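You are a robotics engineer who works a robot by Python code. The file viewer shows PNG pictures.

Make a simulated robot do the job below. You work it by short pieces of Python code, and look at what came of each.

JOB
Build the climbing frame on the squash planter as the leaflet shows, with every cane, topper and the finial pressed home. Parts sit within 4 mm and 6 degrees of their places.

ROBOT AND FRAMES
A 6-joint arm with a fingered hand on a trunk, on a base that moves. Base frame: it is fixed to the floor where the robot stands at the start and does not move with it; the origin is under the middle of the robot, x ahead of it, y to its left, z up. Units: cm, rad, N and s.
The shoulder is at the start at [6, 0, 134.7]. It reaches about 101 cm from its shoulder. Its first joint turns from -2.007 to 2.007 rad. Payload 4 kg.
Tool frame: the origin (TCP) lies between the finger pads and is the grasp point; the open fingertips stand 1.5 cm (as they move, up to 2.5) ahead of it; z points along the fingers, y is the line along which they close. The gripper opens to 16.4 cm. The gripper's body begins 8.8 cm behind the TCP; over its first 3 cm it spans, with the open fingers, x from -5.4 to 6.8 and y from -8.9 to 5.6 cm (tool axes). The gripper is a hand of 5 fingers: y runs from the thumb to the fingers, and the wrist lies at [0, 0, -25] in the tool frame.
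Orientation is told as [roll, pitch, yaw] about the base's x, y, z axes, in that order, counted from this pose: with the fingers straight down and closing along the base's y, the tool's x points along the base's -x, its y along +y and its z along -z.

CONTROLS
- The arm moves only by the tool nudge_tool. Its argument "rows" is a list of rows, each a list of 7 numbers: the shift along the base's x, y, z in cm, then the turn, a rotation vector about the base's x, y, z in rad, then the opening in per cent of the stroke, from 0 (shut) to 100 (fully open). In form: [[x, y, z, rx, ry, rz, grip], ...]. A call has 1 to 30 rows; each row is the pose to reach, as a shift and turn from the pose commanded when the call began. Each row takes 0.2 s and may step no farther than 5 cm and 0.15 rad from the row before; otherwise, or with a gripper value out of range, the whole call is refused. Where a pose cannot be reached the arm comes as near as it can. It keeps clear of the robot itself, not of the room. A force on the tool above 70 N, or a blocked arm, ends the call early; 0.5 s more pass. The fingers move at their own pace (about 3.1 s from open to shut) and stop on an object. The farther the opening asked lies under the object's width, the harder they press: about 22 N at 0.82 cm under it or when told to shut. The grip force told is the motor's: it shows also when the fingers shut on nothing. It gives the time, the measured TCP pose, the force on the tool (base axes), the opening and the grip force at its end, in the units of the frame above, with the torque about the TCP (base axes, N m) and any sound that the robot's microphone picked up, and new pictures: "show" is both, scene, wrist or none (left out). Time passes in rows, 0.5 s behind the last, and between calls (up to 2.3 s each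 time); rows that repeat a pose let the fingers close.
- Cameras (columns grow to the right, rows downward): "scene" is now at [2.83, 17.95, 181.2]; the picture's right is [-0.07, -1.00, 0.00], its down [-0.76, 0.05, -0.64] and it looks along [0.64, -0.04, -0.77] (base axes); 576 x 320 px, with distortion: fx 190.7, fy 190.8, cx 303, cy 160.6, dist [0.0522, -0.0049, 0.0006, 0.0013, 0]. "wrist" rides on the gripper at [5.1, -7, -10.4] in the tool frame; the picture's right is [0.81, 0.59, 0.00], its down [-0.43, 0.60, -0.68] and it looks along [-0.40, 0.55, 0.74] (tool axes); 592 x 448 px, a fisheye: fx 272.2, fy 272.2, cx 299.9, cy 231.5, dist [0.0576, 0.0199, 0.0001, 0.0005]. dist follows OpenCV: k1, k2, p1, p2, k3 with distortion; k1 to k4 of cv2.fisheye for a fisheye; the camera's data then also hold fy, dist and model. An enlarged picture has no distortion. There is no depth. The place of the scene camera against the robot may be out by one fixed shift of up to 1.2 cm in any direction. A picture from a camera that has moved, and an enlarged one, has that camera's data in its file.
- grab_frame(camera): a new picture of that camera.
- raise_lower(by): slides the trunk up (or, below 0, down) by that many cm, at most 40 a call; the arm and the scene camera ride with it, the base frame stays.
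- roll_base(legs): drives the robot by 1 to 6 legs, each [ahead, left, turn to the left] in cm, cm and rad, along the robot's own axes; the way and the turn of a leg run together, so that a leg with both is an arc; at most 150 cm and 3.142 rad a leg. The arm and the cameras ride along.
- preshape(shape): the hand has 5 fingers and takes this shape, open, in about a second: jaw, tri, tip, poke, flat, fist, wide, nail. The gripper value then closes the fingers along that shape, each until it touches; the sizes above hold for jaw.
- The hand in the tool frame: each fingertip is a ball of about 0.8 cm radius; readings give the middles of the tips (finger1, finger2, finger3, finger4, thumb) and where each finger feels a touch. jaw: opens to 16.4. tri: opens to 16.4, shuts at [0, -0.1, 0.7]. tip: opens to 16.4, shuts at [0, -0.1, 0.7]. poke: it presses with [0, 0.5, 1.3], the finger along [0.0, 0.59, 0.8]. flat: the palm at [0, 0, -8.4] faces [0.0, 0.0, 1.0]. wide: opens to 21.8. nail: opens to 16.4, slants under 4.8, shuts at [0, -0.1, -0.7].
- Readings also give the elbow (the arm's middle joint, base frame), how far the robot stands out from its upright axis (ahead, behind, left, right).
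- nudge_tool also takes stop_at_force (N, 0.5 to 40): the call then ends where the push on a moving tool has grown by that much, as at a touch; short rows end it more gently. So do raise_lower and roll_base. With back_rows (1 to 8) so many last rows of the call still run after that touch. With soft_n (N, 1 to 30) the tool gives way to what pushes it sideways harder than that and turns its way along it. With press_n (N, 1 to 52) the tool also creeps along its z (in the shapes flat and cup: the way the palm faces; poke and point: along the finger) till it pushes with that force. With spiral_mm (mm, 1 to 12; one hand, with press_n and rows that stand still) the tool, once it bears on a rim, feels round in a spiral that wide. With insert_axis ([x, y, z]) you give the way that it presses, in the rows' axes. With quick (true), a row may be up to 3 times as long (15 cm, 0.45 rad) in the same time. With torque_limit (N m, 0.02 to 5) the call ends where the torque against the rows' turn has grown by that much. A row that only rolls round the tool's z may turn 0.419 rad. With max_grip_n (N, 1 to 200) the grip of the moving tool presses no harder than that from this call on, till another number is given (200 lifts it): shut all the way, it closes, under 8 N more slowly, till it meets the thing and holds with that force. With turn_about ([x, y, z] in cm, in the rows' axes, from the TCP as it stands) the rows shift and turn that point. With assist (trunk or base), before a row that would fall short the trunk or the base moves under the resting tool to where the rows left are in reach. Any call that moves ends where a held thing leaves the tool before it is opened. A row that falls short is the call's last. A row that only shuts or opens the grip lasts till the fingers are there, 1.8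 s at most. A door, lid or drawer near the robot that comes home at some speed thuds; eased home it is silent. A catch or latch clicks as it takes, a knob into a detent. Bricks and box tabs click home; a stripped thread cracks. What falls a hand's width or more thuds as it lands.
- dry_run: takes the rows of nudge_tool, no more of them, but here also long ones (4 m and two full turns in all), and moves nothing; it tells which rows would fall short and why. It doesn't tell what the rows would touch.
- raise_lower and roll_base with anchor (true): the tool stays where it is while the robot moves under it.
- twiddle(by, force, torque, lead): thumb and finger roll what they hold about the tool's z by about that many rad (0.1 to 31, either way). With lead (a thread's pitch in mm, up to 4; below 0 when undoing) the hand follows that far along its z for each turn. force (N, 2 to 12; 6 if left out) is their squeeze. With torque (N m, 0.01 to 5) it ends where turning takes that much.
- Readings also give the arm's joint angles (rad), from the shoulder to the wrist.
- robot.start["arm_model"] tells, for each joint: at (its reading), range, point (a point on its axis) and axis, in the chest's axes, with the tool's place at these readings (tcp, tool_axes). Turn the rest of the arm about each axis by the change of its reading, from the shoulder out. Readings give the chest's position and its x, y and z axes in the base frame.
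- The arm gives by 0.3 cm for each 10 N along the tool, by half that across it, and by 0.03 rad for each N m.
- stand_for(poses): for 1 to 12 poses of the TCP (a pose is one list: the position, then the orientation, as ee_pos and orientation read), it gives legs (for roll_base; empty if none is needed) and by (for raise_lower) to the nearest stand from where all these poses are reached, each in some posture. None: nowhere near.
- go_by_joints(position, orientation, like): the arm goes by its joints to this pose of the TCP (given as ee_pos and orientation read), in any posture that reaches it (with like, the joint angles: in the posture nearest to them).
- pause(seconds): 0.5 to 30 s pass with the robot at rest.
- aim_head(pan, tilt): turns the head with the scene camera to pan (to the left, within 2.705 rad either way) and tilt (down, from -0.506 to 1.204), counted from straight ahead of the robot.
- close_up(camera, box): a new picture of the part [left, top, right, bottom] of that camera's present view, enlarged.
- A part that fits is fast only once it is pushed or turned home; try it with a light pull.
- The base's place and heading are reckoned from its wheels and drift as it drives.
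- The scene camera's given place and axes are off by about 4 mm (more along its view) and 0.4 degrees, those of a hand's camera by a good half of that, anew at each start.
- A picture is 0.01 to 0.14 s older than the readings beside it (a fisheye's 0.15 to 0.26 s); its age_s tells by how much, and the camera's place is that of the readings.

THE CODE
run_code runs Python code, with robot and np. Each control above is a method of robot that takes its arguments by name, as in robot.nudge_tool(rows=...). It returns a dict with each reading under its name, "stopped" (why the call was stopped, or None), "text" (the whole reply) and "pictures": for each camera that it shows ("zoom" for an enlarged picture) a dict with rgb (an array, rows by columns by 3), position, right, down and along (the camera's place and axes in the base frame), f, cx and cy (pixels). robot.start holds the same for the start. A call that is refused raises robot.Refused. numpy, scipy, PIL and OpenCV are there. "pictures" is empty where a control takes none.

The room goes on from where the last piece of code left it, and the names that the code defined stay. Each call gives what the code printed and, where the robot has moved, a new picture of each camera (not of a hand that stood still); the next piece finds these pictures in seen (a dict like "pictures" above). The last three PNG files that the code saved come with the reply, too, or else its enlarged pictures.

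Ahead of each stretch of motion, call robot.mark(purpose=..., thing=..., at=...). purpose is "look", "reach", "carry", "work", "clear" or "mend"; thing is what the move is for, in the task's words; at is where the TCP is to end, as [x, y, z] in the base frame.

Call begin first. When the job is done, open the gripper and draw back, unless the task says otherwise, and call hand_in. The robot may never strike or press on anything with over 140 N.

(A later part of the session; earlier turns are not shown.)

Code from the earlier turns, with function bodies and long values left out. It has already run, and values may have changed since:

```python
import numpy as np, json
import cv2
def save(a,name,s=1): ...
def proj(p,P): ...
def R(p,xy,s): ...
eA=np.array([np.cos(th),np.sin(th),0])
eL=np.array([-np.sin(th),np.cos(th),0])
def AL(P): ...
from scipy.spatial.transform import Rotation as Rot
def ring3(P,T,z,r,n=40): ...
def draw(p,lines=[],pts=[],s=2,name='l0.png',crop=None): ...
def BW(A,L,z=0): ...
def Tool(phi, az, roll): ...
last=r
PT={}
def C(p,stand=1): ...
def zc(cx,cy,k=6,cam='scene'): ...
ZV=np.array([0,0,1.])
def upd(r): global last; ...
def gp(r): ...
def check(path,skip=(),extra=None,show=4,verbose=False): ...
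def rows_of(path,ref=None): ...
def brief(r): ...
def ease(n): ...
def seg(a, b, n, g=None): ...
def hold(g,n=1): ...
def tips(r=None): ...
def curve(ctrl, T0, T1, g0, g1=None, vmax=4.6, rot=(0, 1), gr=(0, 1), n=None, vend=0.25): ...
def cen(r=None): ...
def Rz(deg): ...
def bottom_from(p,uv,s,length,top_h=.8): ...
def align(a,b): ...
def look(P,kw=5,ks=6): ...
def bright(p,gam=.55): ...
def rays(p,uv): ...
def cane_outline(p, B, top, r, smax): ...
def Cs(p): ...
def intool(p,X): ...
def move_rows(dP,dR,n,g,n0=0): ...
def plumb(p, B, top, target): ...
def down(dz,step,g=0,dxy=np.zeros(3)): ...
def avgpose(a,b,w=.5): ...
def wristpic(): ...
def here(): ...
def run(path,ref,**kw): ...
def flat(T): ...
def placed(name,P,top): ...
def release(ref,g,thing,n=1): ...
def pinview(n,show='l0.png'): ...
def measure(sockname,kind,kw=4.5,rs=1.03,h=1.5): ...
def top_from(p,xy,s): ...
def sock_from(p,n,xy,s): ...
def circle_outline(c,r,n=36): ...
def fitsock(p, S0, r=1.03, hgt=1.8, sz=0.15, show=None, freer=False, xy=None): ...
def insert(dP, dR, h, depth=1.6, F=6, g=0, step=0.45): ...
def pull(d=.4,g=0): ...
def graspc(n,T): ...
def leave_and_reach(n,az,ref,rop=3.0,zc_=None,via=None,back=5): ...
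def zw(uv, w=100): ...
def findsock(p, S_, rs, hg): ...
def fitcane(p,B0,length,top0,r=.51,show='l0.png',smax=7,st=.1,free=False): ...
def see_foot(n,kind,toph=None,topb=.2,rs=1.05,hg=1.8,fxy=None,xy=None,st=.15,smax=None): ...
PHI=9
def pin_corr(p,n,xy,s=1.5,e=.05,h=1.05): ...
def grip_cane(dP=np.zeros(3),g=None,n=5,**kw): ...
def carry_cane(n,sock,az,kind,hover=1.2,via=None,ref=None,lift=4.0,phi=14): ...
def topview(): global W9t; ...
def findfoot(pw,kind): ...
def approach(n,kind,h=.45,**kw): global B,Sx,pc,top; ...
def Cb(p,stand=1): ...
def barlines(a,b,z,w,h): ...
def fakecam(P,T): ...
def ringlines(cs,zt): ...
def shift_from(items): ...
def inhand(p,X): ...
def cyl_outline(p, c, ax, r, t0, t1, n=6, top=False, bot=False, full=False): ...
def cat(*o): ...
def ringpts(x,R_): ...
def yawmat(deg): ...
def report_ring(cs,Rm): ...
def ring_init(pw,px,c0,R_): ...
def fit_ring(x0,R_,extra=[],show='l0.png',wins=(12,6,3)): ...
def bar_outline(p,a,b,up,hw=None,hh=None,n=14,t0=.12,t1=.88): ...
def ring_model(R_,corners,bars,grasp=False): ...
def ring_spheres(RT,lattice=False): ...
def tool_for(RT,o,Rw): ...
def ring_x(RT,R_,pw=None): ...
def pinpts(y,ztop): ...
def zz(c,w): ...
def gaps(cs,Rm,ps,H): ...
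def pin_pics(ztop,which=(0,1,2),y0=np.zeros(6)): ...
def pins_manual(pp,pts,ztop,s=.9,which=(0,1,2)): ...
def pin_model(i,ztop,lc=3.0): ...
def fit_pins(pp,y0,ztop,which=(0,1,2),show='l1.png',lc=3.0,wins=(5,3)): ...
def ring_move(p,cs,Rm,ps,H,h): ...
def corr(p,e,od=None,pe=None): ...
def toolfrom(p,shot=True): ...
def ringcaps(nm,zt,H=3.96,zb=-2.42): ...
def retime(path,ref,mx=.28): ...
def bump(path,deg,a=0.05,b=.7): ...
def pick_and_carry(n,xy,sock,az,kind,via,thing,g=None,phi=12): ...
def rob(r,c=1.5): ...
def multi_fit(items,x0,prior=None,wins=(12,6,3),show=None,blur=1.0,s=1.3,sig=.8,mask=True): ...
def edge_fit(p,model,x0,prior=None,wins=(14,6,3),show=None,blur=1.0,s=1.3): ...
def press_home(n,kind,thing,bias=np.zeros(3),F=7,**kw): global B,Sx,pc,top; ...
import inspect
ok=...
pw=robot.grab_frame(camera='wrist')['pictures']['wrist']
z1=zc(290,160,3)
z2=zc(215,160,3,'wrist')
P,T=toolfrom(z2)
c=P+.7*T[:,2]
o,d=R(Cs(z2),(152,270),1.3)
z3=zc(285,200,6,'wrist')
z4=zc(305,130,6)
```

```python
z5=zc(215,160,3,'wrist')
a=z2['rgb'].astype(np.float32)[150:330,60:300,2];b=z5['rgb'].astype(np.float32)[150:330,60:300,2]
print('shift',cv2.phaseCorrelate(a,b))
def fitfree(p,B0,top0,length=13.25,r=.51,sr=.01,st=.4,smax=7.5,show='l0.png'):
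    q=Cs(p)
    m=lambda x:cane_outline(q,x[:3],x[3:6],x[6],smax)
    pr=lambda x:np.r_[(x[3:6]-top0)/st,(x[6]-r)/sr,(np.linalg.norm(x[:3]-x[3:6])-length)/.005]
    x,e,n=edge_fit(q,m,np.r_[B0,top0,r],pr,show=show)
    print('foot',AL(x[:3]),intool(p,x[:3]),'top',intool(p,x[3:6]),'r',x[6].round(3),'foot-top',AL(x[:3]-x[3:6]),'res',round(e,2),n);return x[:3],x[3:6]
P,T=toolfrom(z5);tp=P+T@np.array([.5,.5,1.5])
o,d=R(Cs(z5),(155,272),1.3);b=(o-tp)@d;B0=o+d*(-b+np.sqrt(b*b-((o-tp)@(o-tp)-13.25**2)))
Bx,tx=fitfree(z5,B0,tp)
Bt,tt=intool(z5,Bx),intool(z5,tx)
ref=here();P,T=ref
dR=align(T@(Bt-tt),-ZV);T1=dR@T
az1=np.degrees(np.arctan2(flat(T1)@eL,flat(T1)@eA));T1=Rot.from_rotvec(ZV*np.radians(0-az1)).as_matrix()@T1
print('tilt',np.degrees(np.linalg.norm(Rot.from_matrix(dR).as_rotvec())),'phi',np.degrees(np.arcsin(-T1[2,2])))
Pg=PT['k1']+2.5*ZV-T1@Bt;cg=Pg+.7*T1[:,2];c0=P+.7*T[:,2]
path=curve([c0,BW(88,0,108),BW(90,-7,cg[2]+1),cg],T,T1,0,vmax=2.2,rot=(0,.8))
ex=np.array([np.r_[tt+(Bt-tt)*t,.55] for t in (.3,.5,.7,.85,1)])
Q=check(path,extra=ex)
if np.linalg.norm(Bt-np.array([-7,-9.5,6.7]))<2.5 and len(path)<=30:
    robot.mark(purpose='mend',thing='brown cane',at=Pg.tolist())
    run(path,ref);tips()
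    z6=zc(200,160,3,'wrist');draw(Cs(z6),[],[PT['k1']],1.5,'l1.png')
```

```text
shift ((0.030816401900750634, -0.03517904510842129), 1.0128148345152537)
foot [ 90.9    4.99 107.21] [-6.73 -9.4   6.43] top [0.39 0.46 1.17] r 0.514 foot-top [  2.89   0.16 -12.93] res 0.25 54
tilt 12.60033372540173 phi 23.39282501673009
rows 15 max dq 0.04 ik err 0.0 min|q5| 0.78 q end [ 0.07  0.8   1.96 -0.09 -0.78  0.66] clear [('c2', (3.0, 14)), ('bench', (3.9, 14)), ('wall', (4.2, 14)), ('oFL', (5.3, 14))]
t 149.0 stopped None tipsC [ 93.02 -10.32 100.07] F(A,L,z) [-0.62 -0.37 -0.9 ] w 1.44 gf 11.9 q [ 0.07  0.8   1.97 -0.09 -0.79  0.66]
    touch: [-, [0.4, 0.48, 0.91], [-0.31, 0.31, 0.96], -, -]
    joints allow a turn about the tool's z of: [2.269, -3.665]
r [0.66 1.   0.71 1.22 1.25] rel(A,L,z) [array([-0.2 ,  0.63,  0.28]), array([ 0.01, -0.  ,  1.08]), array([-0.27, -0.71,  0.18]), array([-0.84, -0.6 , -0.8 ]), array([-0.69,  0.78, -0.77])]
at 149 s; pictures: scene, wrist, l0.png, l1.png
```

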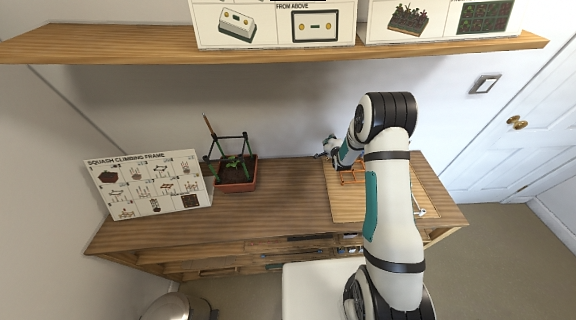

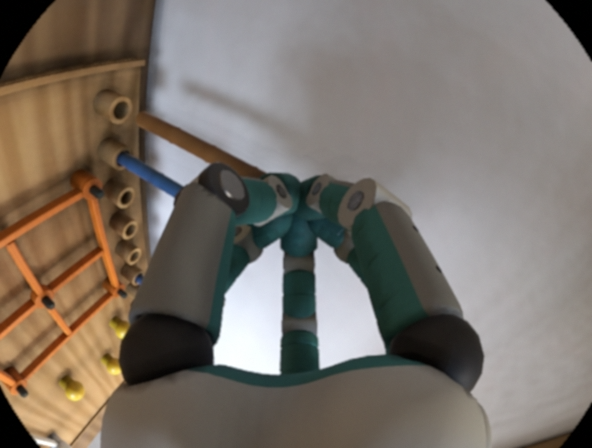

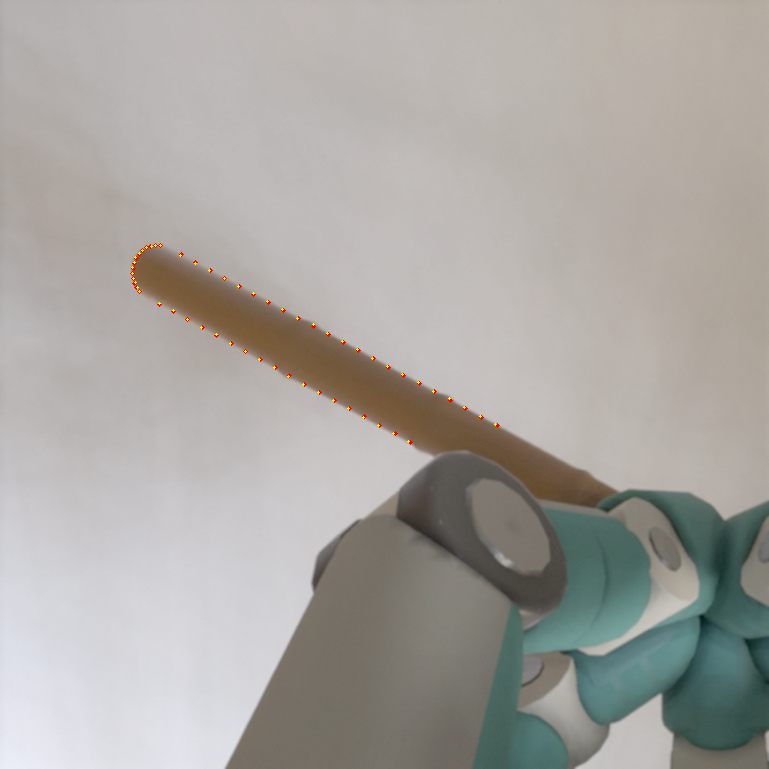

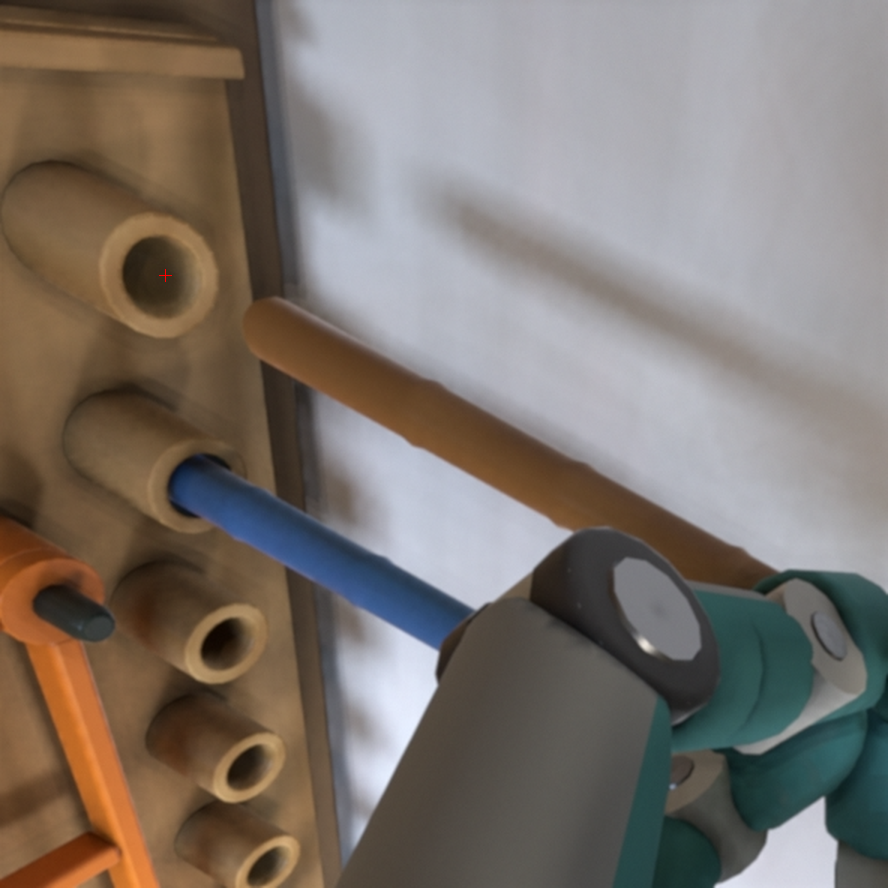

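```python
def see_rack(show=True):
    pw=wristpic();us=proj(C(pw),PT['k1']);p=zw(us+[5,0],70)
    Sx=findsock(p,PT['k1'],1.05,1.8)
    pc=zc(200,160,3,'wrist');P,T=toolfrom(pc)
    B,top=fitfree(pc,P+T@Bt,P+T@tt,st=.2,smax=6.5)
    print('foot-socket',AL(B-Sx),'socket-map',AL(Sx-PT['k1']))
    Xs,_=circle_outline(Sx,1.05)
    draw(bright(Cs(p)),[np.r_[Xs,Xs[:1]],ring3(Sx,np.eye(3),0,.65),ring3(B,np.eye(3),0,.51),ring3(np.r_[B[:2],Sx[2]],np.eye(3),0,.51)],[Sx],1.2,'l1.png')
    return pc,Sx,B,top
pc,Sx,B,top=see_rack()
```

```text
socket seen - map [-0.08 -0.07 -0.04] r 1.05 res 0.25
foot [ 93.64 -10.28  87.14] [-6.68 -9.35  6.43] top [0.44 0.48 1.12] r 0.517 foot-top [  0.07  -0.03 -13.25] res 0.29 56
foot-socket [0.05 0.15 2.35] socket-map [-0.08 -0.07 -0.04]
at 153 s; pictures: l0.png, l1.png
```

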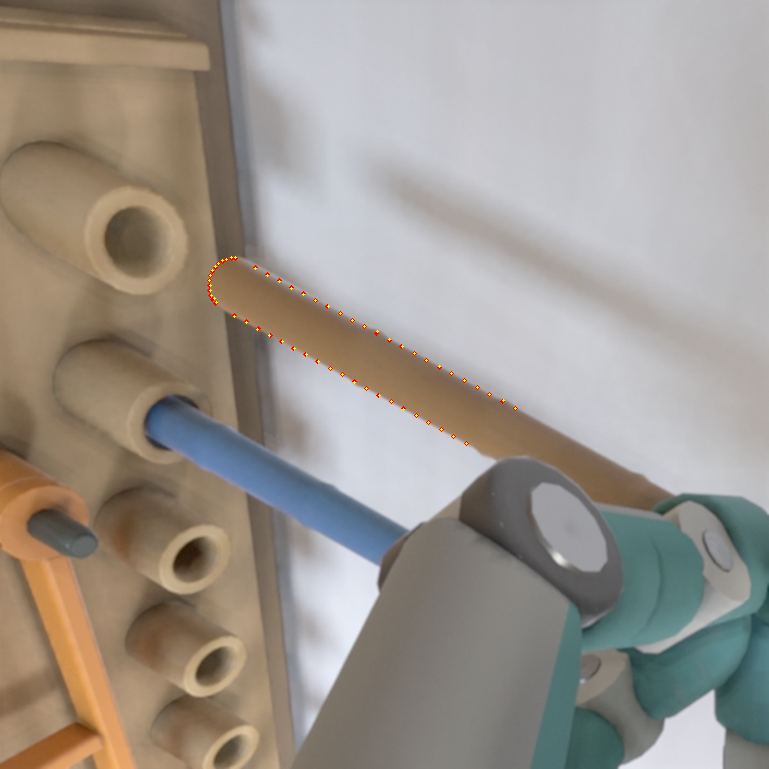

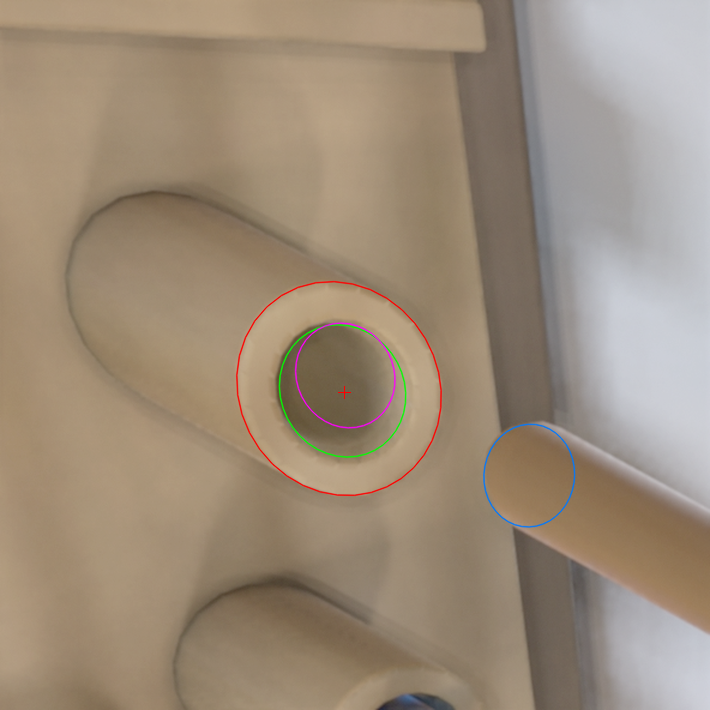

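```python
Bt,tt=intool(pc,B),intool(pc,top)
dP=Sx+.4*ZV-B
r=upd(robot.nudge_tool(rows=[[float(x) for x in np.r_[dP*s,0,0,0,0]] for s in (.4,.8,1)]));brief(r)
pc,Sx,B,top=see_rack()
```

```text
t 155.6 stopped None tipsC [ 93.04 -10.5   98.21] F(A,L,z) [-0.96  1.01 -0.6 ] w 1.44 gf 11.8 q [ 0.07  0.85  1.94 -0.09 -0.82  0.66]
    touch: [-, [0.36, 0.45, 0.97], [-0.33, 0.38, 0.89], -, -]
    joints allow a turn about the tool's z of: [2.269, -3.665]
socket seen - map [ 0.07 -0.08  0.01] r 1.05 res 0.3
foot [ 93.66 -10.49  85.43] [-6.66 -9.35  6.37] top [0.47 0.49 1.08] r 0.514 foot-top [  0.07  -0.04 -13.25] res 0.28 56
foot-socket [-0.07 -0.05  0.59] socket-map [ 0.07 -0.08  0.01]
at 157 s; pictures: scene, wrist, l0.png, l1.png
```

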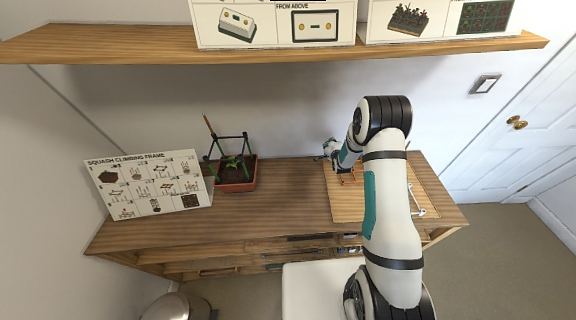

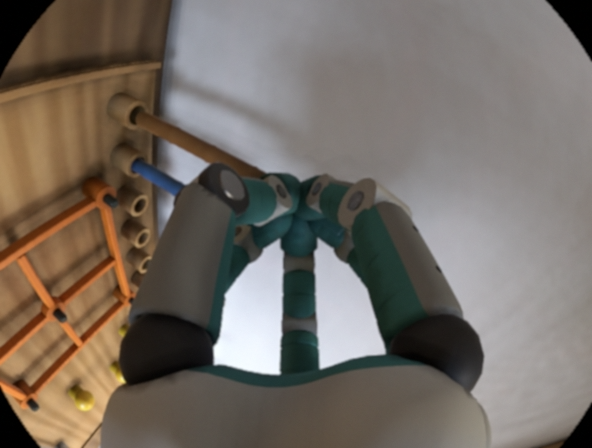

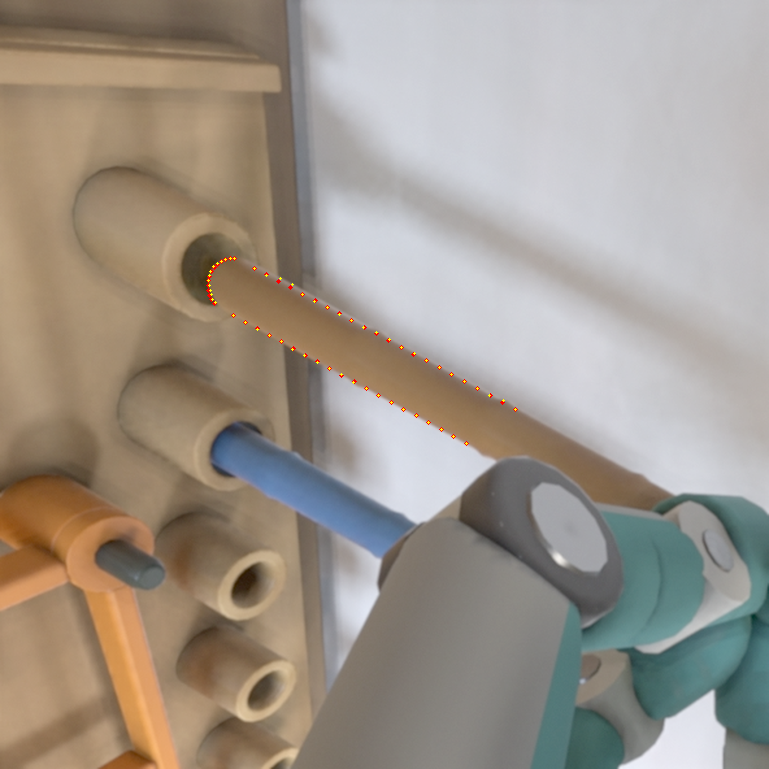

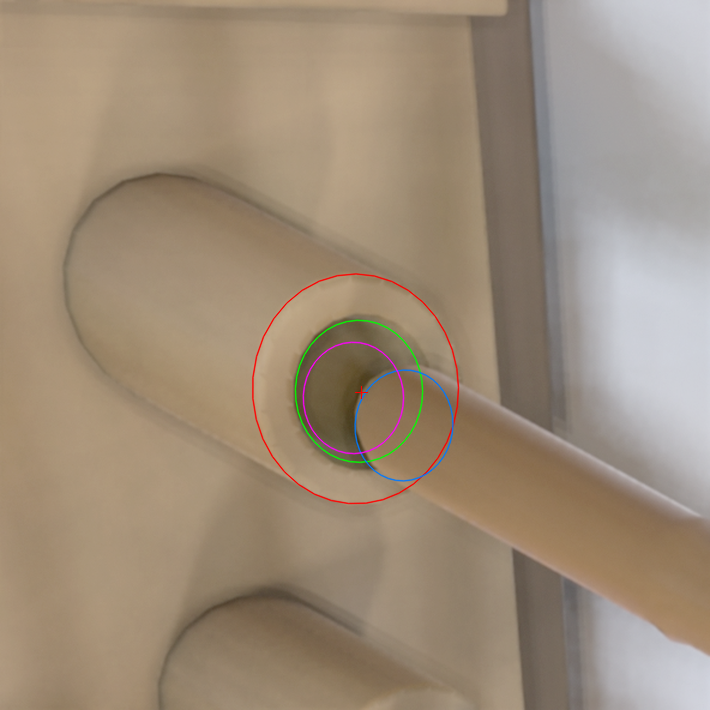

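```python
d=Sx-B;tot=.59+1.75;m=9
rows=[[float(x) for x in np.r_[d[:2]*min(1,(i+1)/2),-tot*(i+1)/m,0,0,0,0]] for i in range(m)]
z0=cen()[2];r=upd(robot.nudge_tool(rows=rows,stop_at_force=2.5));brief(r);print(z0-cen()[2])
z6=zc(200,160,3,'wrist');draw(Cs(z6),[],[PT['k1']],1.2,'l1.png')
```

```text
t 161.6 stopped None tipsC [ 92.93 -10.38  95.87] F(A,L,z) [ 0.63 -0.08 -0.3 ] w 1.44 gf 12.2 q [ 0.07  0.91  1.92 -0.09 -0.85  0.65]
    touch: [-, [0.38, 0.63, 0.98], [-0.25, 0.34, 0.84], -, -]
    joints allow a turn about the tool's z of: [2.269, -3.665]
2.339483092507251
at 162 s; pictures: scene, wrist, l1.png
```

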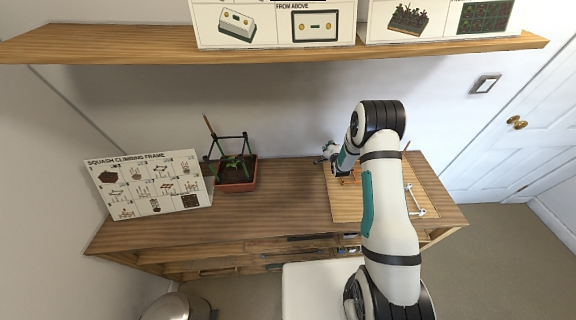

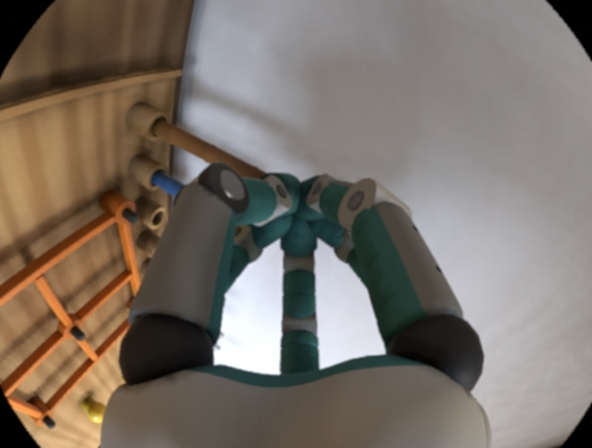

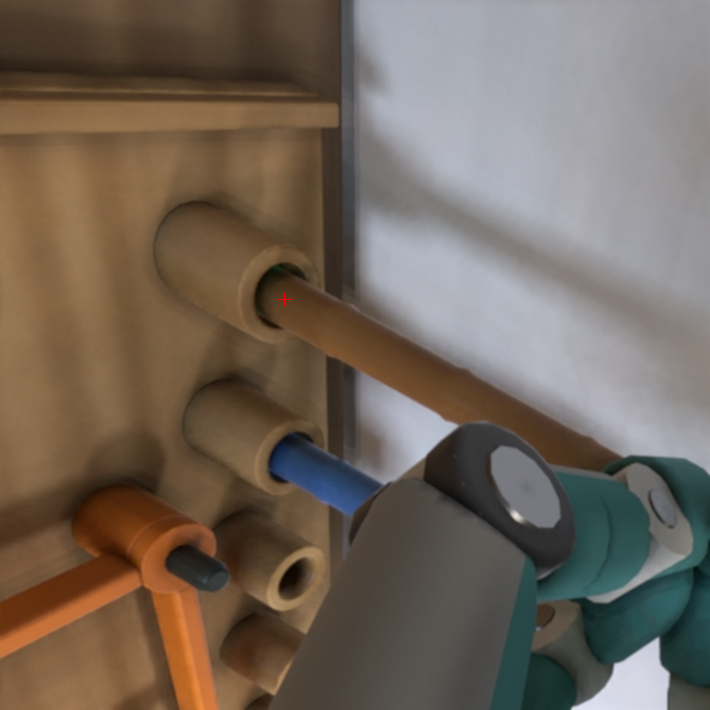

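```python
PT['c4']=np.r_[PT['k1'][:2],96.17]
ref=here();P,T=ref;c0=P+.7*T[:,2];T1=Tool(PHI,-2,54);cg=graspc('c4',T1)+.1*flat(T1)
path=curve([c0,cg],T,T1,gp(3.0),n=3)
check(path)
robot.mark(purpose='mend',thing='brown cane',at=path[-1][0].tolist())
r=upd(robot.nudge_tool(rows=hold(gp(3.0),1)+rows_of(path,ref)));brief(r)
W8=pinview('c4')
```

```text
rows 3 max dq 0.2 ik err 0.0 min|q5| 0.93 q end [ 0.05  1.08  1.84 -0.02 -1.19  0.63] clear [('c2', (1.0, 1)), ('wall', (3.4, 2)), ('oFL', (6.5, 2)), ('obar3', (8.4, 2))]
t 165.8 stopped None tipsC [ 93.83 -10.45  95.33] F(A,L,z) [ 0.24 -0.67  0.2 ] w 4.35 gf 0.2 q [ 0.05  1.08  1.84 -0.02 -1.19  0.64]
    joints allow a turn about the tool's z of: [2.269, -3.491]
at 166 s; pictures: scene, wrist, l0.png
```

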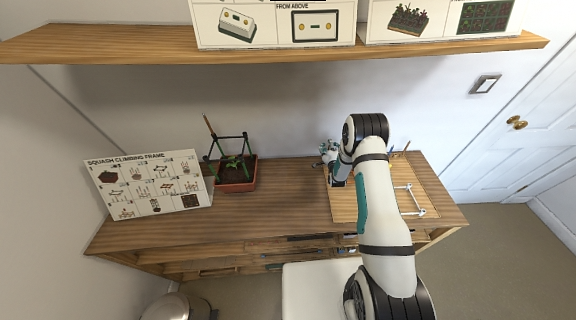

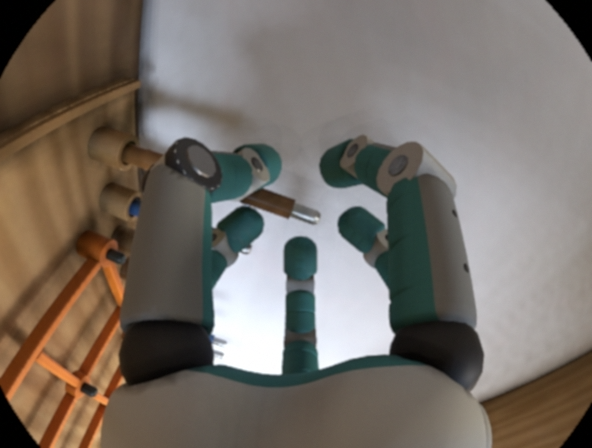

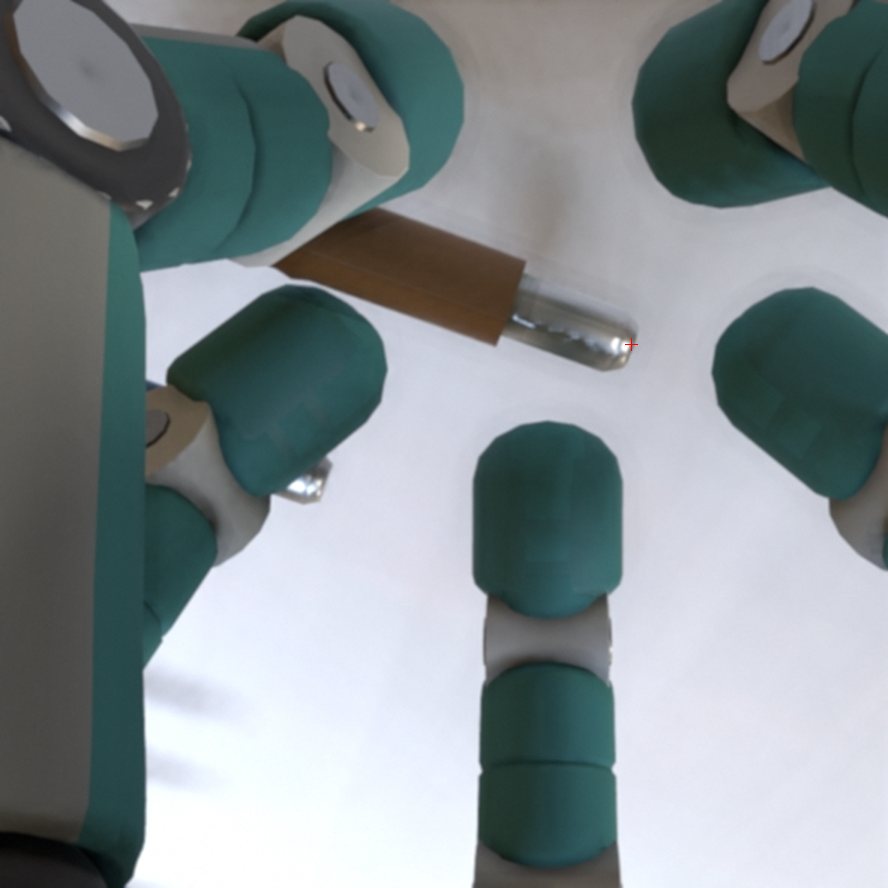

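```python
def pin_fit(p,n,xy,s=1.5,rb=.514,sd=1.0,smax=3.0,show='l1.png'):
    q=Cs(p);o,d=R(q,xy,s);X=o+d*((PT[n]-o)@d);P,T=toolfrom(p)
    def m(x):
        ax=ZV+x[3]*eA+x[4]*eL;ax/=np.linalg.norm(ax);v=x[:3]-o;nn=np.cross(ax,v);nn/=np.linalg.norm(nn)
        pts=[];ns=[]
        for t in np.linspace(1.6,smax,12):
            for sg in(1,-1): pts.append(x[:3]-ax*t+sg*nn*rb);ns.append(sg*nn)
        w=np.cross(nn,ax);w*=-np.sign(w@v)
        for a in np.linspace(-1.1,1.1,7):
            pts.append(x[:3]-ax*1.42+rb*(np.cos(a)*w+np.sin(a)*nn));ns.append(ax)
        return np.array(pts),np.array(ns)
    x,e,k=edge_fit(q,m,np.r_[X,0,0],lambda x:np.r_[((x[:3]-X)@d)/sd,x[3:]/.03],wins=(6,3,2),show=show)
    c=P+.7*T[:,2];f=flat(T);l=np.cross(ZV,f)
    print('depth vs map',((x[:3]-X)@d).round(2),'pin-centre fw,lf,up',np.round([(x[:3]-c)@f,(x[:3]-c)@l,(x[:3]-c)[2]],2),'map-based',np.round([(X-c)@f,(X-c)@l,(X-c)[2]],2),'res',round(e,2),k,x[3:])
    return x[:3]
X=pin_fit(W8,'c4',(629,348))
```

```text
numpy/_core/fromnumeric.py:3860: RuntimeWarning: Mean of empty slice.
  return _methods._mean(a, axis=axis, dtype=dtype,
numpy/_core/_methods.py:144: RuntimeWarning: invalid value encountered in scalar divide
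  ret = ret.dtype.type(ret / rcount)
depth vs map -0.0 pin-centre fw,lf,up [ 7.83 10.66  1.01] map-based [-0.12 -0.05  1.06] res nan 0 [0. 0.]
at 166 s; pictures: l1.png
```

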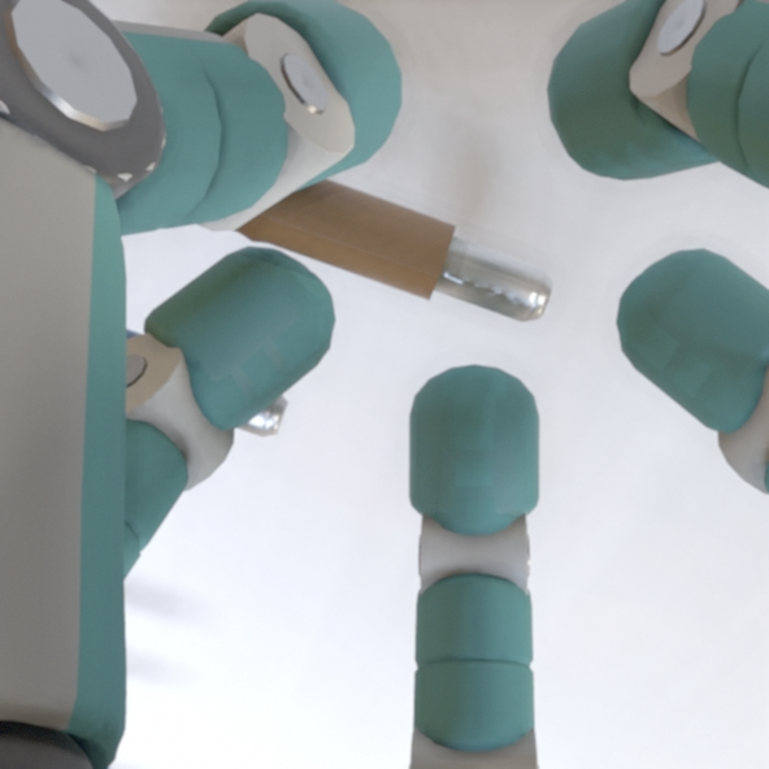

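```python
def pin_fit(p,n,xy,s=1.5,rb=.514,sd=1.0,smax=3.0,show='l1.png'):
    q=Cs(p);o,d=R(q,xy,s);X=o+d*((PT[n]-o)@d);P,T=toolfrom(p)
    def m(x):
        ax=ZV+x[3]*eA+x[4]*eL;ax=ax/np.linalg.norm(ax);v=x[:3]-o;nn=np.cross(ax,v);nn/=np.linalg.norm(nn)
        pts=[];ns=[]
        for t in np.linspace(1.6,smax,12):
            for sg in(1,-1): pts.append(x[:3]-ax*t+sg*nn*rb);ns.append(sg*nn)
        w=np.cross(nn,ax);w=-w*np.sign(w@v)
        for a in np.linspace(-1.1,1.1,7):
            pts.append(x[:3]-ax*1.42+rb*(np.cos(a)*w+np.sin(a)*nn));ns.append(ax)
        return np.array(pts),np.array(ns)
    def pr(x):
        u=x[:3]-X;return np.r_[(u@d)/sd,(u-d*(u@d))/.1,x[3:]/.03]
    x,e,k=edge_fit(q,m,np.r_[X,0,0],pr,wins=(6,3,2),show=show)
    c=P+.7*T[:,2];f=flat(T);l=np.cross(ZV,f)
    print('depth vs map',((x[:3]-X)@d).round(2),'pin-centre fw,lf,up',np.round([(x[:3]-c)@f,(x[:3]-c)@l,(x[:3]-c)[2]],2),'map-based',np.round([(X-c)@f,(X-c)@l,(X-c)[2]],2),'res',round(e,2),k,x[3:])
    return x[:3]
X=pin_fit(W8,'c4',(629,348))
```

```text
depth vs map -0.39 pin-centre fw,lf,up [-0.42  0.18  0.97] map-based [-0.12 -0.05  1.06] res 0.07 2 [-0. -0.]
at 166 s; pictures: l1.png
```

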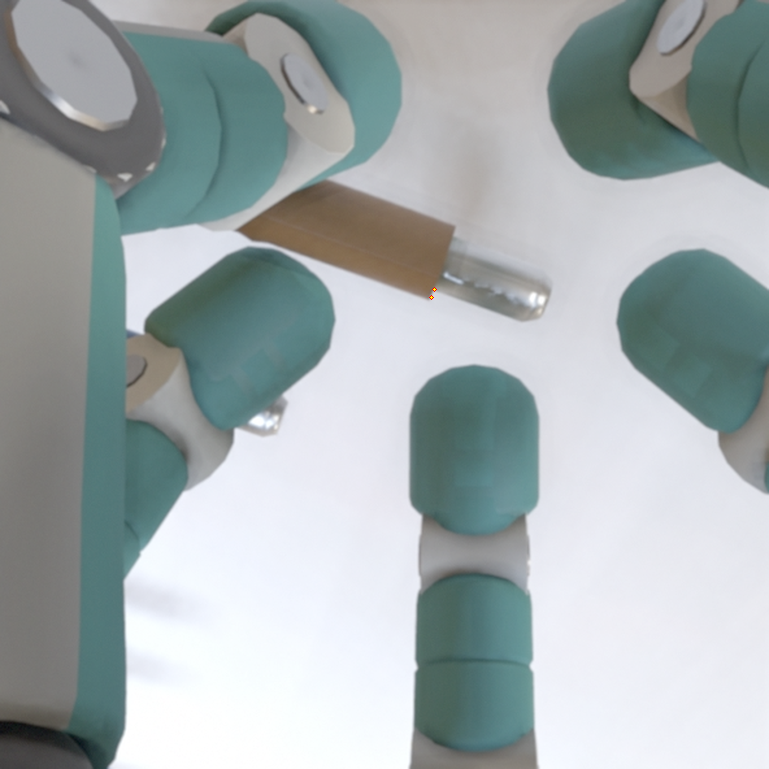

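```python
src=inspect.getsource(pin_fit).replace("edge_fit(q,m,np.r_[X,0,0],pr,wins=(6,3,2),show=show)","multi_fit([(q,lambda x,q_:m(x))],np.r_[X,0,0],pr,(6,3,2),show,1.0,1.3,sig=1.5,mask=False)")
exec(src)
X=pin_fit(W8,'c4',(629,348))
```

```text
depth vs map -0.45 pin-centre fw,lf,up [-0.46  0.23  0.97] map-based [-0.12 -0.05  1.06] res 0.06 31 [0. 0.]
at 166 s; pictures: l1.png
```

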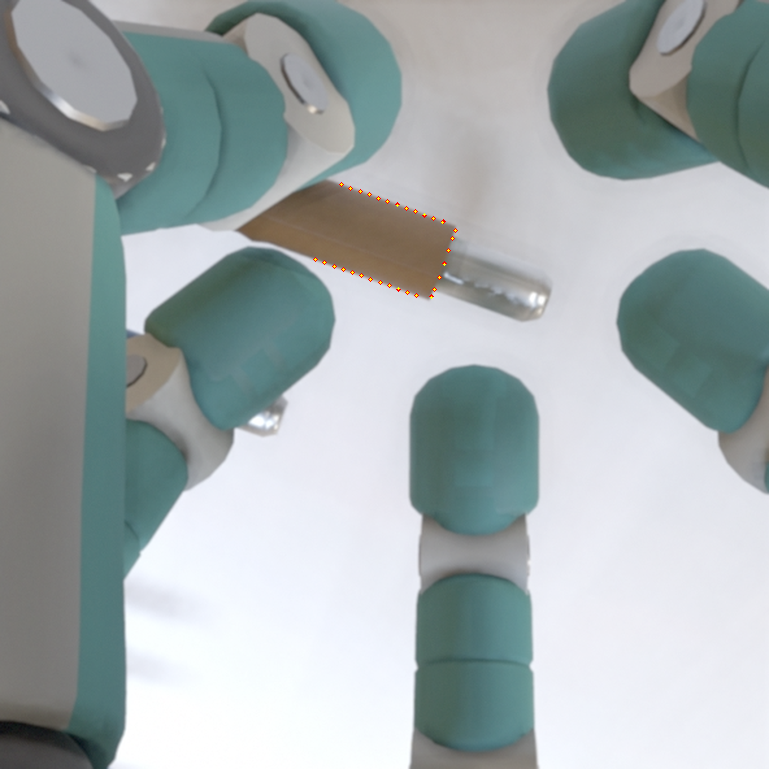

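```python
gf,_=grip_cane(np.zeros(3),max_grip_n=12);print(last['fingertips']);topview()
```

```text
t 167.9 stopped None tipsC [ 93.7  -10.34  95.29] F(A,L,z) [-0.36  0.17  2.2 ] w 1.86 gf 9.9 q [ 0.05  1.07  1.84 -0.02 -1.19  0.64]
    mean force: [-0.04, -0.1, 0.08]
    touch: [[0.31, 0.02, 0.58], [0.55, 0.8, 0.47], [-0.36, 0.43, 0.53], [-1.15, -0.6, 0.6], [-0.4, -1.4, 0.61]]
    joints allow a turn about the tool's z of: [2.269, -3.491]
r [0.82 1.54 1.   1.77 1.72] rel(A,L,z) [array([-0.03,  0.79,  0.24]), array([-0.07,  0.02,  1.57]), array([-0.13, -0.98,  0.18]), array([-0.42, -1.26, -1.18]), array([-0.44,  1.07, -1.3 ])]
[[0.77, -0.28, 0.6], [0.92, 1.23, 0.39], [-0.7, 0.71, 0.58], [-1.75, -0.24, 0.52], [0.05, -1.72, 0.43]]
at 168 s; pictures: scene, wrist, l2.png
```

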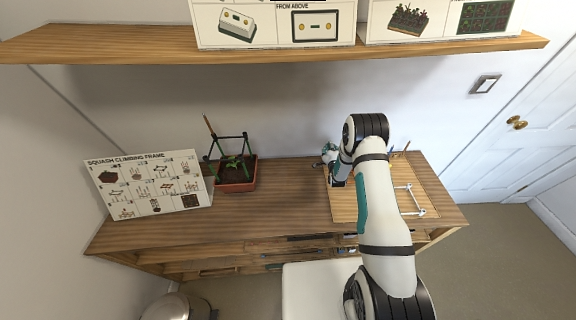

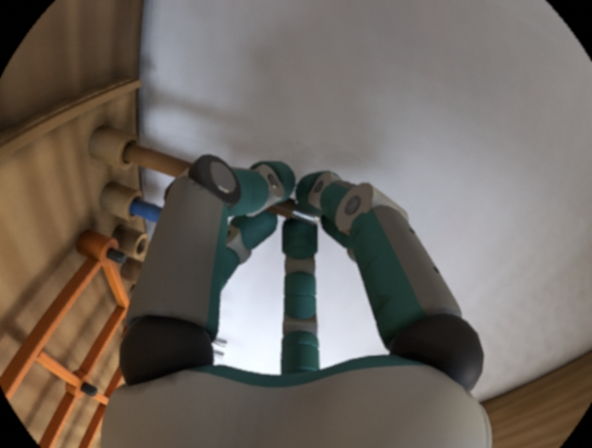

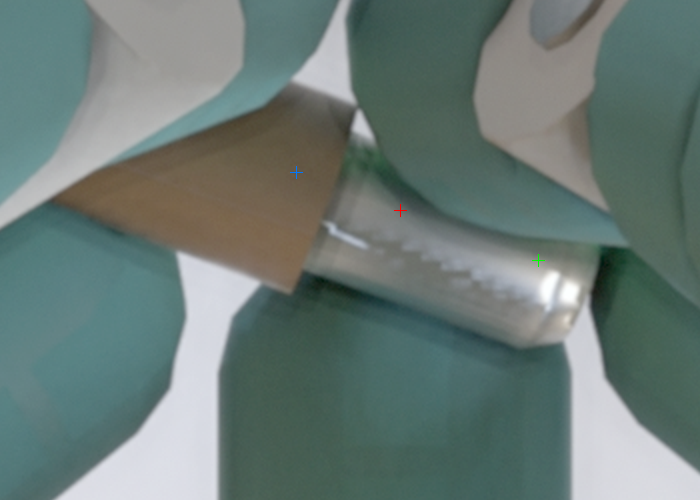

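```python
ref=here();path=carry_cane('c4',PT['BFR'],16,'n',via=[BW(87,8,119),BW(89.5,21,125.5),BW(91,30,126.3)],ref=ref,phi=12)
path=retime(path,ref);robot.mark(purpose='carry',thing='brown cane',at=(path[-1][0]-3*ZV).tolist())
r=run(path,ref);tips();topview()
print(last['fingertips'])
if not r['stopped']: pc,Sx,B,top=see_foot('BFR','n',topb=0.15,rs=1.04,fxy=(103,132))
```

```text
rows 14 max dq 0.21 ik err 0.0 min|q5| 0.56 q end [-0.63  0.55  1.74  0.64 -0.59  0.15] clear [('R1FR', (0.8, 13)), ('R1bar2', (3.2, 13)), ('R1bar3', (3.2, 13)), ('gFR', (3.5, 13)), ('c2', (4.0, 0))]
t 172.5 stopped None tipsC [ 91.35  32.23 123.62] F(A,L,z) [-0.06  0.8  -0.6 ] w 1.92 gf 8.6 q [-0.63  0.55  1.74  0.64 -0.6   0.15]
    touch: [[0.35, -0.08, 0.55], [0.57, 0.69, 0.5], [-0.16, 0.44, 0.4], [-1.21, -0.74, 0.61], [-0.41, -1.44, 0.7]]
    joints allow a turn about the tool's z of: [2.793, -3.142]
r [0.89 1.49 0.92 1.73 1.77] rel(A,L,z) [array([-0.25,  0.84,  0.16]), array([-0.01,  0.14,  1.51]), array([ 0.23, -0.88,  0.11]), array([-0.18, -1.19, -1.26]), array([-0.73,  0.85, -1.38])]
[[0.8, -0.39, 0.66], [0.98, 1.12, 0.42], [-0.68, 0.62, 0.66], [-1.67, -0.44, 0.47], [-0.02, -1.77, 0.53]]
socket seen - map [ 0.21 -0.14 -0.2 ] r 1.04 res 0.46
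foot [ 90.65  32.47 111.3 ] top off fw,lf [-0.07 -0.  ] r 0.487 foot-top [ -0.46   0.47 -13.23] res 0.38 49
toph 1.07 foot-socket [-0.69  0.5   1.6 ] in tool [ -6.57 -10.07   2.7 ]
at 173 s; pictures: scene, wrist, l2.png, l0.png, l1.png
```

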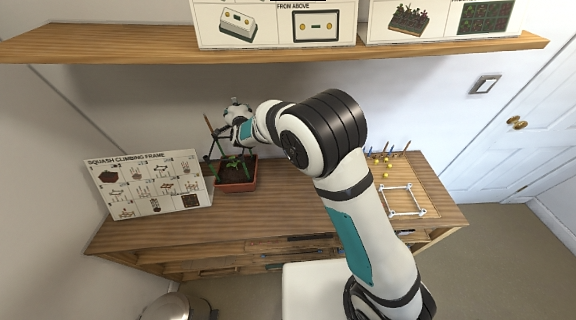

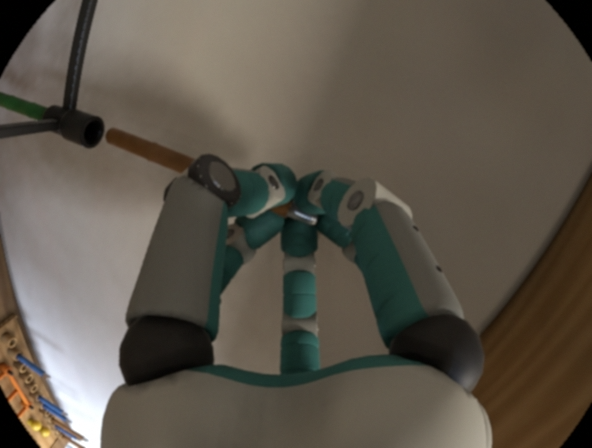

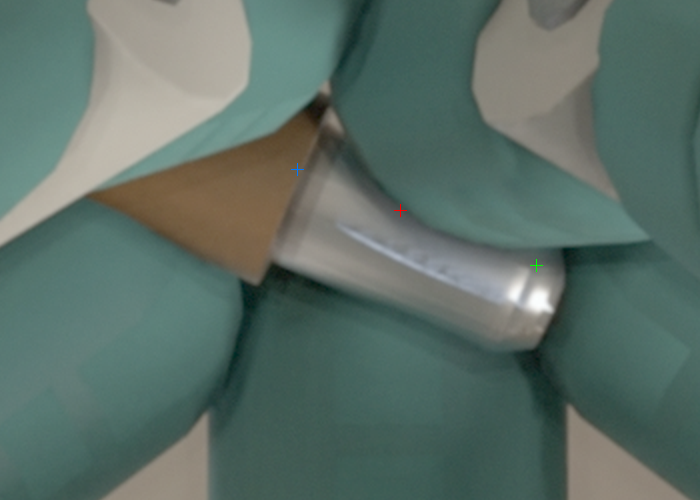

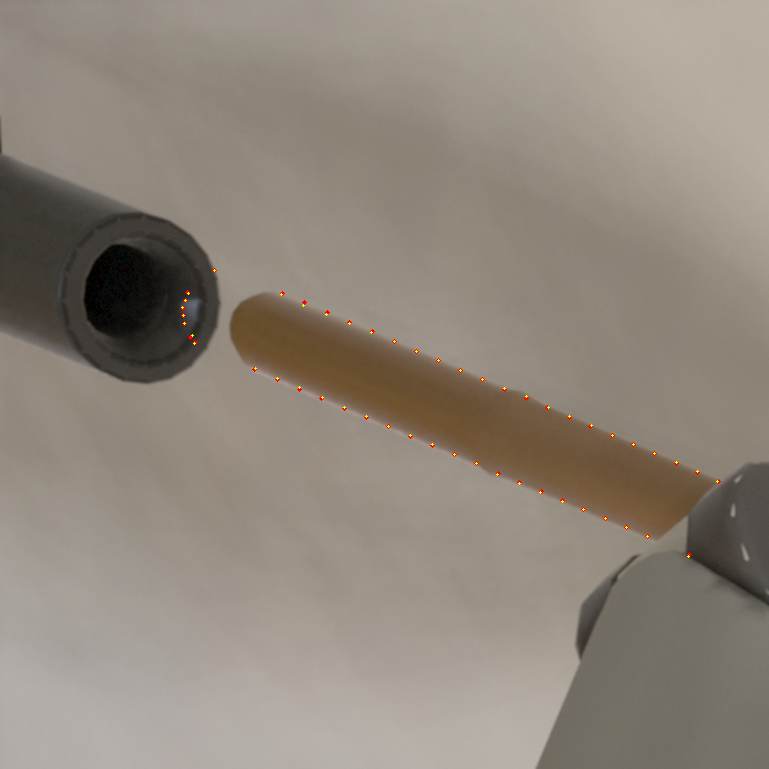

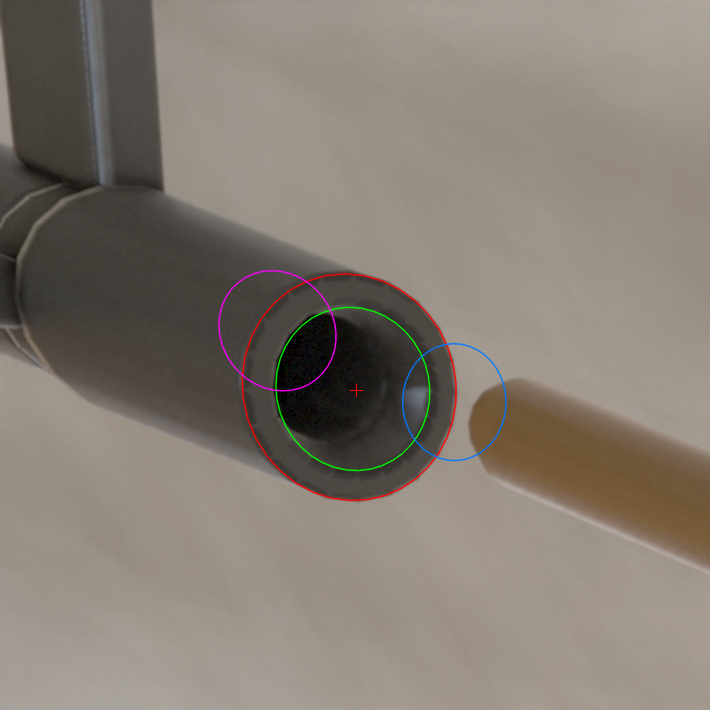

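```python
kw=dict(toph=.88,topb=0.25,rs=1.04,fxy=(112,135))
pc,Sx,B,top=see_foot('BFR','n',**kw)
```

```text
socket seen - map [ 0.22 -0.15 -0.22] r 1.04 res 0.37
foot [ 91.54  32.14 111.1 ] top off fw,lf [0.01 0.  ] r 0.512 foot-top [  0.45   0.14 -13.24] res 0.38 58
toph 0.88 foot-socket [0.18 0.18 1.42] in tool [-7.05 -9.77  3.5 ]
at 173 s; pictures: l0.png, l1.png
```

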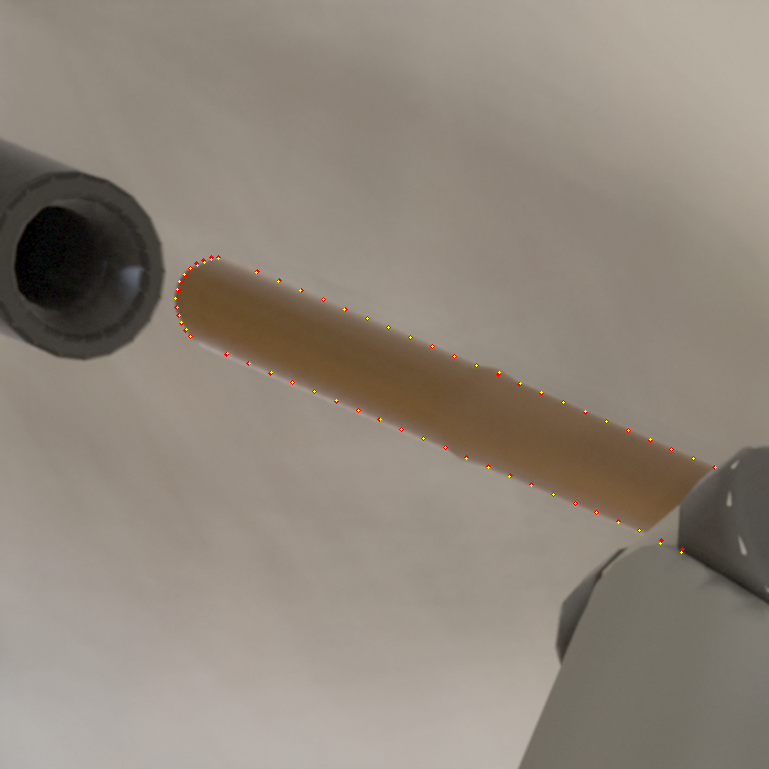

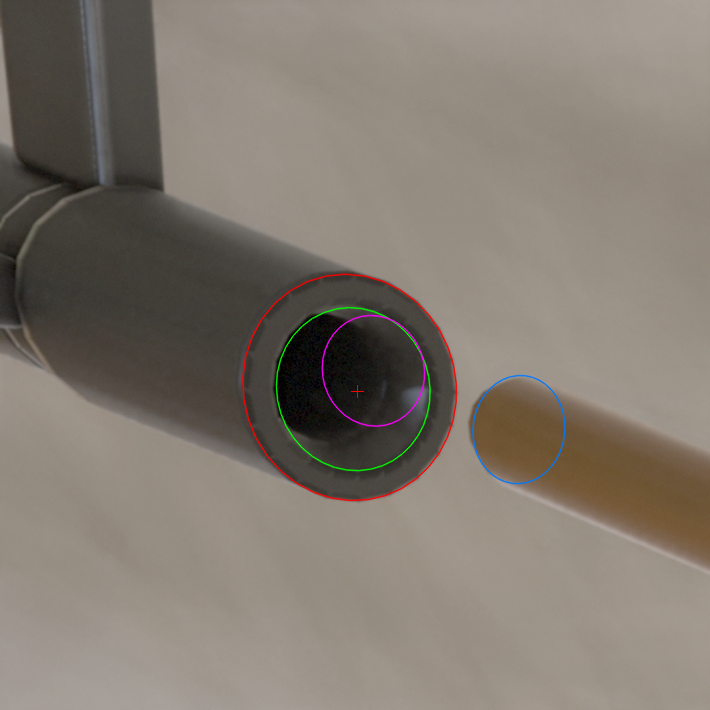

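```python
approach('BFR','n',**kw)
d=Sx-B
if np.linalg.norm(d[:2])<.3: print(press_home('BFR','n','brown cane',**kw))
```

```text
move [ 0.25 -0.05 -0.95] 2.1
t 173.4 stopped None tipsC [ 91.64  32.11 122.6 ] F(A,L,z) [-0.18  0.31 -0.5 ] w 1.92 gf 8.5 q [-0.62  0.56  1.73  0.67 -0.56  0.13]
    touch: [[0.35, -0.08, 0.54], [0.6, 0.67, 0.45], [-0.22, 0.3, 0.38], [-1.21, -0.84, 0.57], [-0.36, -1.35, 0.7]]
    joints allow a turn about the tool's z of: [2.793, -3.142]
socket seen - map [ 0.17 -0.04 -0.16] r 1.04 res 0.27
foot [ 91.44  31.98 110.21] top off fw,lf [0.01 0.01] r 0.509 foot-top [  0.13   0.02 -13.25] res 0.49 58
toph 0.88 foot-socket [ 0.13 -0.09  0.47] in tool [-7.07 -9.73  3.61]
t 175.6 stopped stopped in row 8: the force on the tool changed by as much as was asked; the commanded pose now lies on the row's line, as far along as the tool got tipsC [ 91.52  32.03 120.43] F(A,L,z) [0.72 1.98 1.7 ] w 1.98 gf 11.3 q [-0.62  0.59  1.74  0.62 -0.6   0.18]
    touch: [[0.4, 0.01, 0.51], [0.55, 0.77, 0.47], [-0.22, 0.35, 0.4], [-1.21, -0.82, 0.65], [-0.37, -1.43, 0.59]]
    joints allow a turn about the tool's z of: [2.793, -3.142]
    heard: snap
    stopped in row 8: the force on the tool changed by as much as was asked; the commanded pose now lies on the row's line, as far along as the tool got
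depth about 1.7
r [0.83 1.58 0.92 1.79 1.65] rel(A,L,z) [array([-0.33,  0.74,  0.24]), array([0.  , 0.1 , 1.62]), array([ 0.24, -0.88,  0.11]), array([-0.11, -1.21, -1.32]), array([-0.79,  0.77, -1.25])]
True
at 176 s; pictures: scene, wrist, l0.png, l1.png
```

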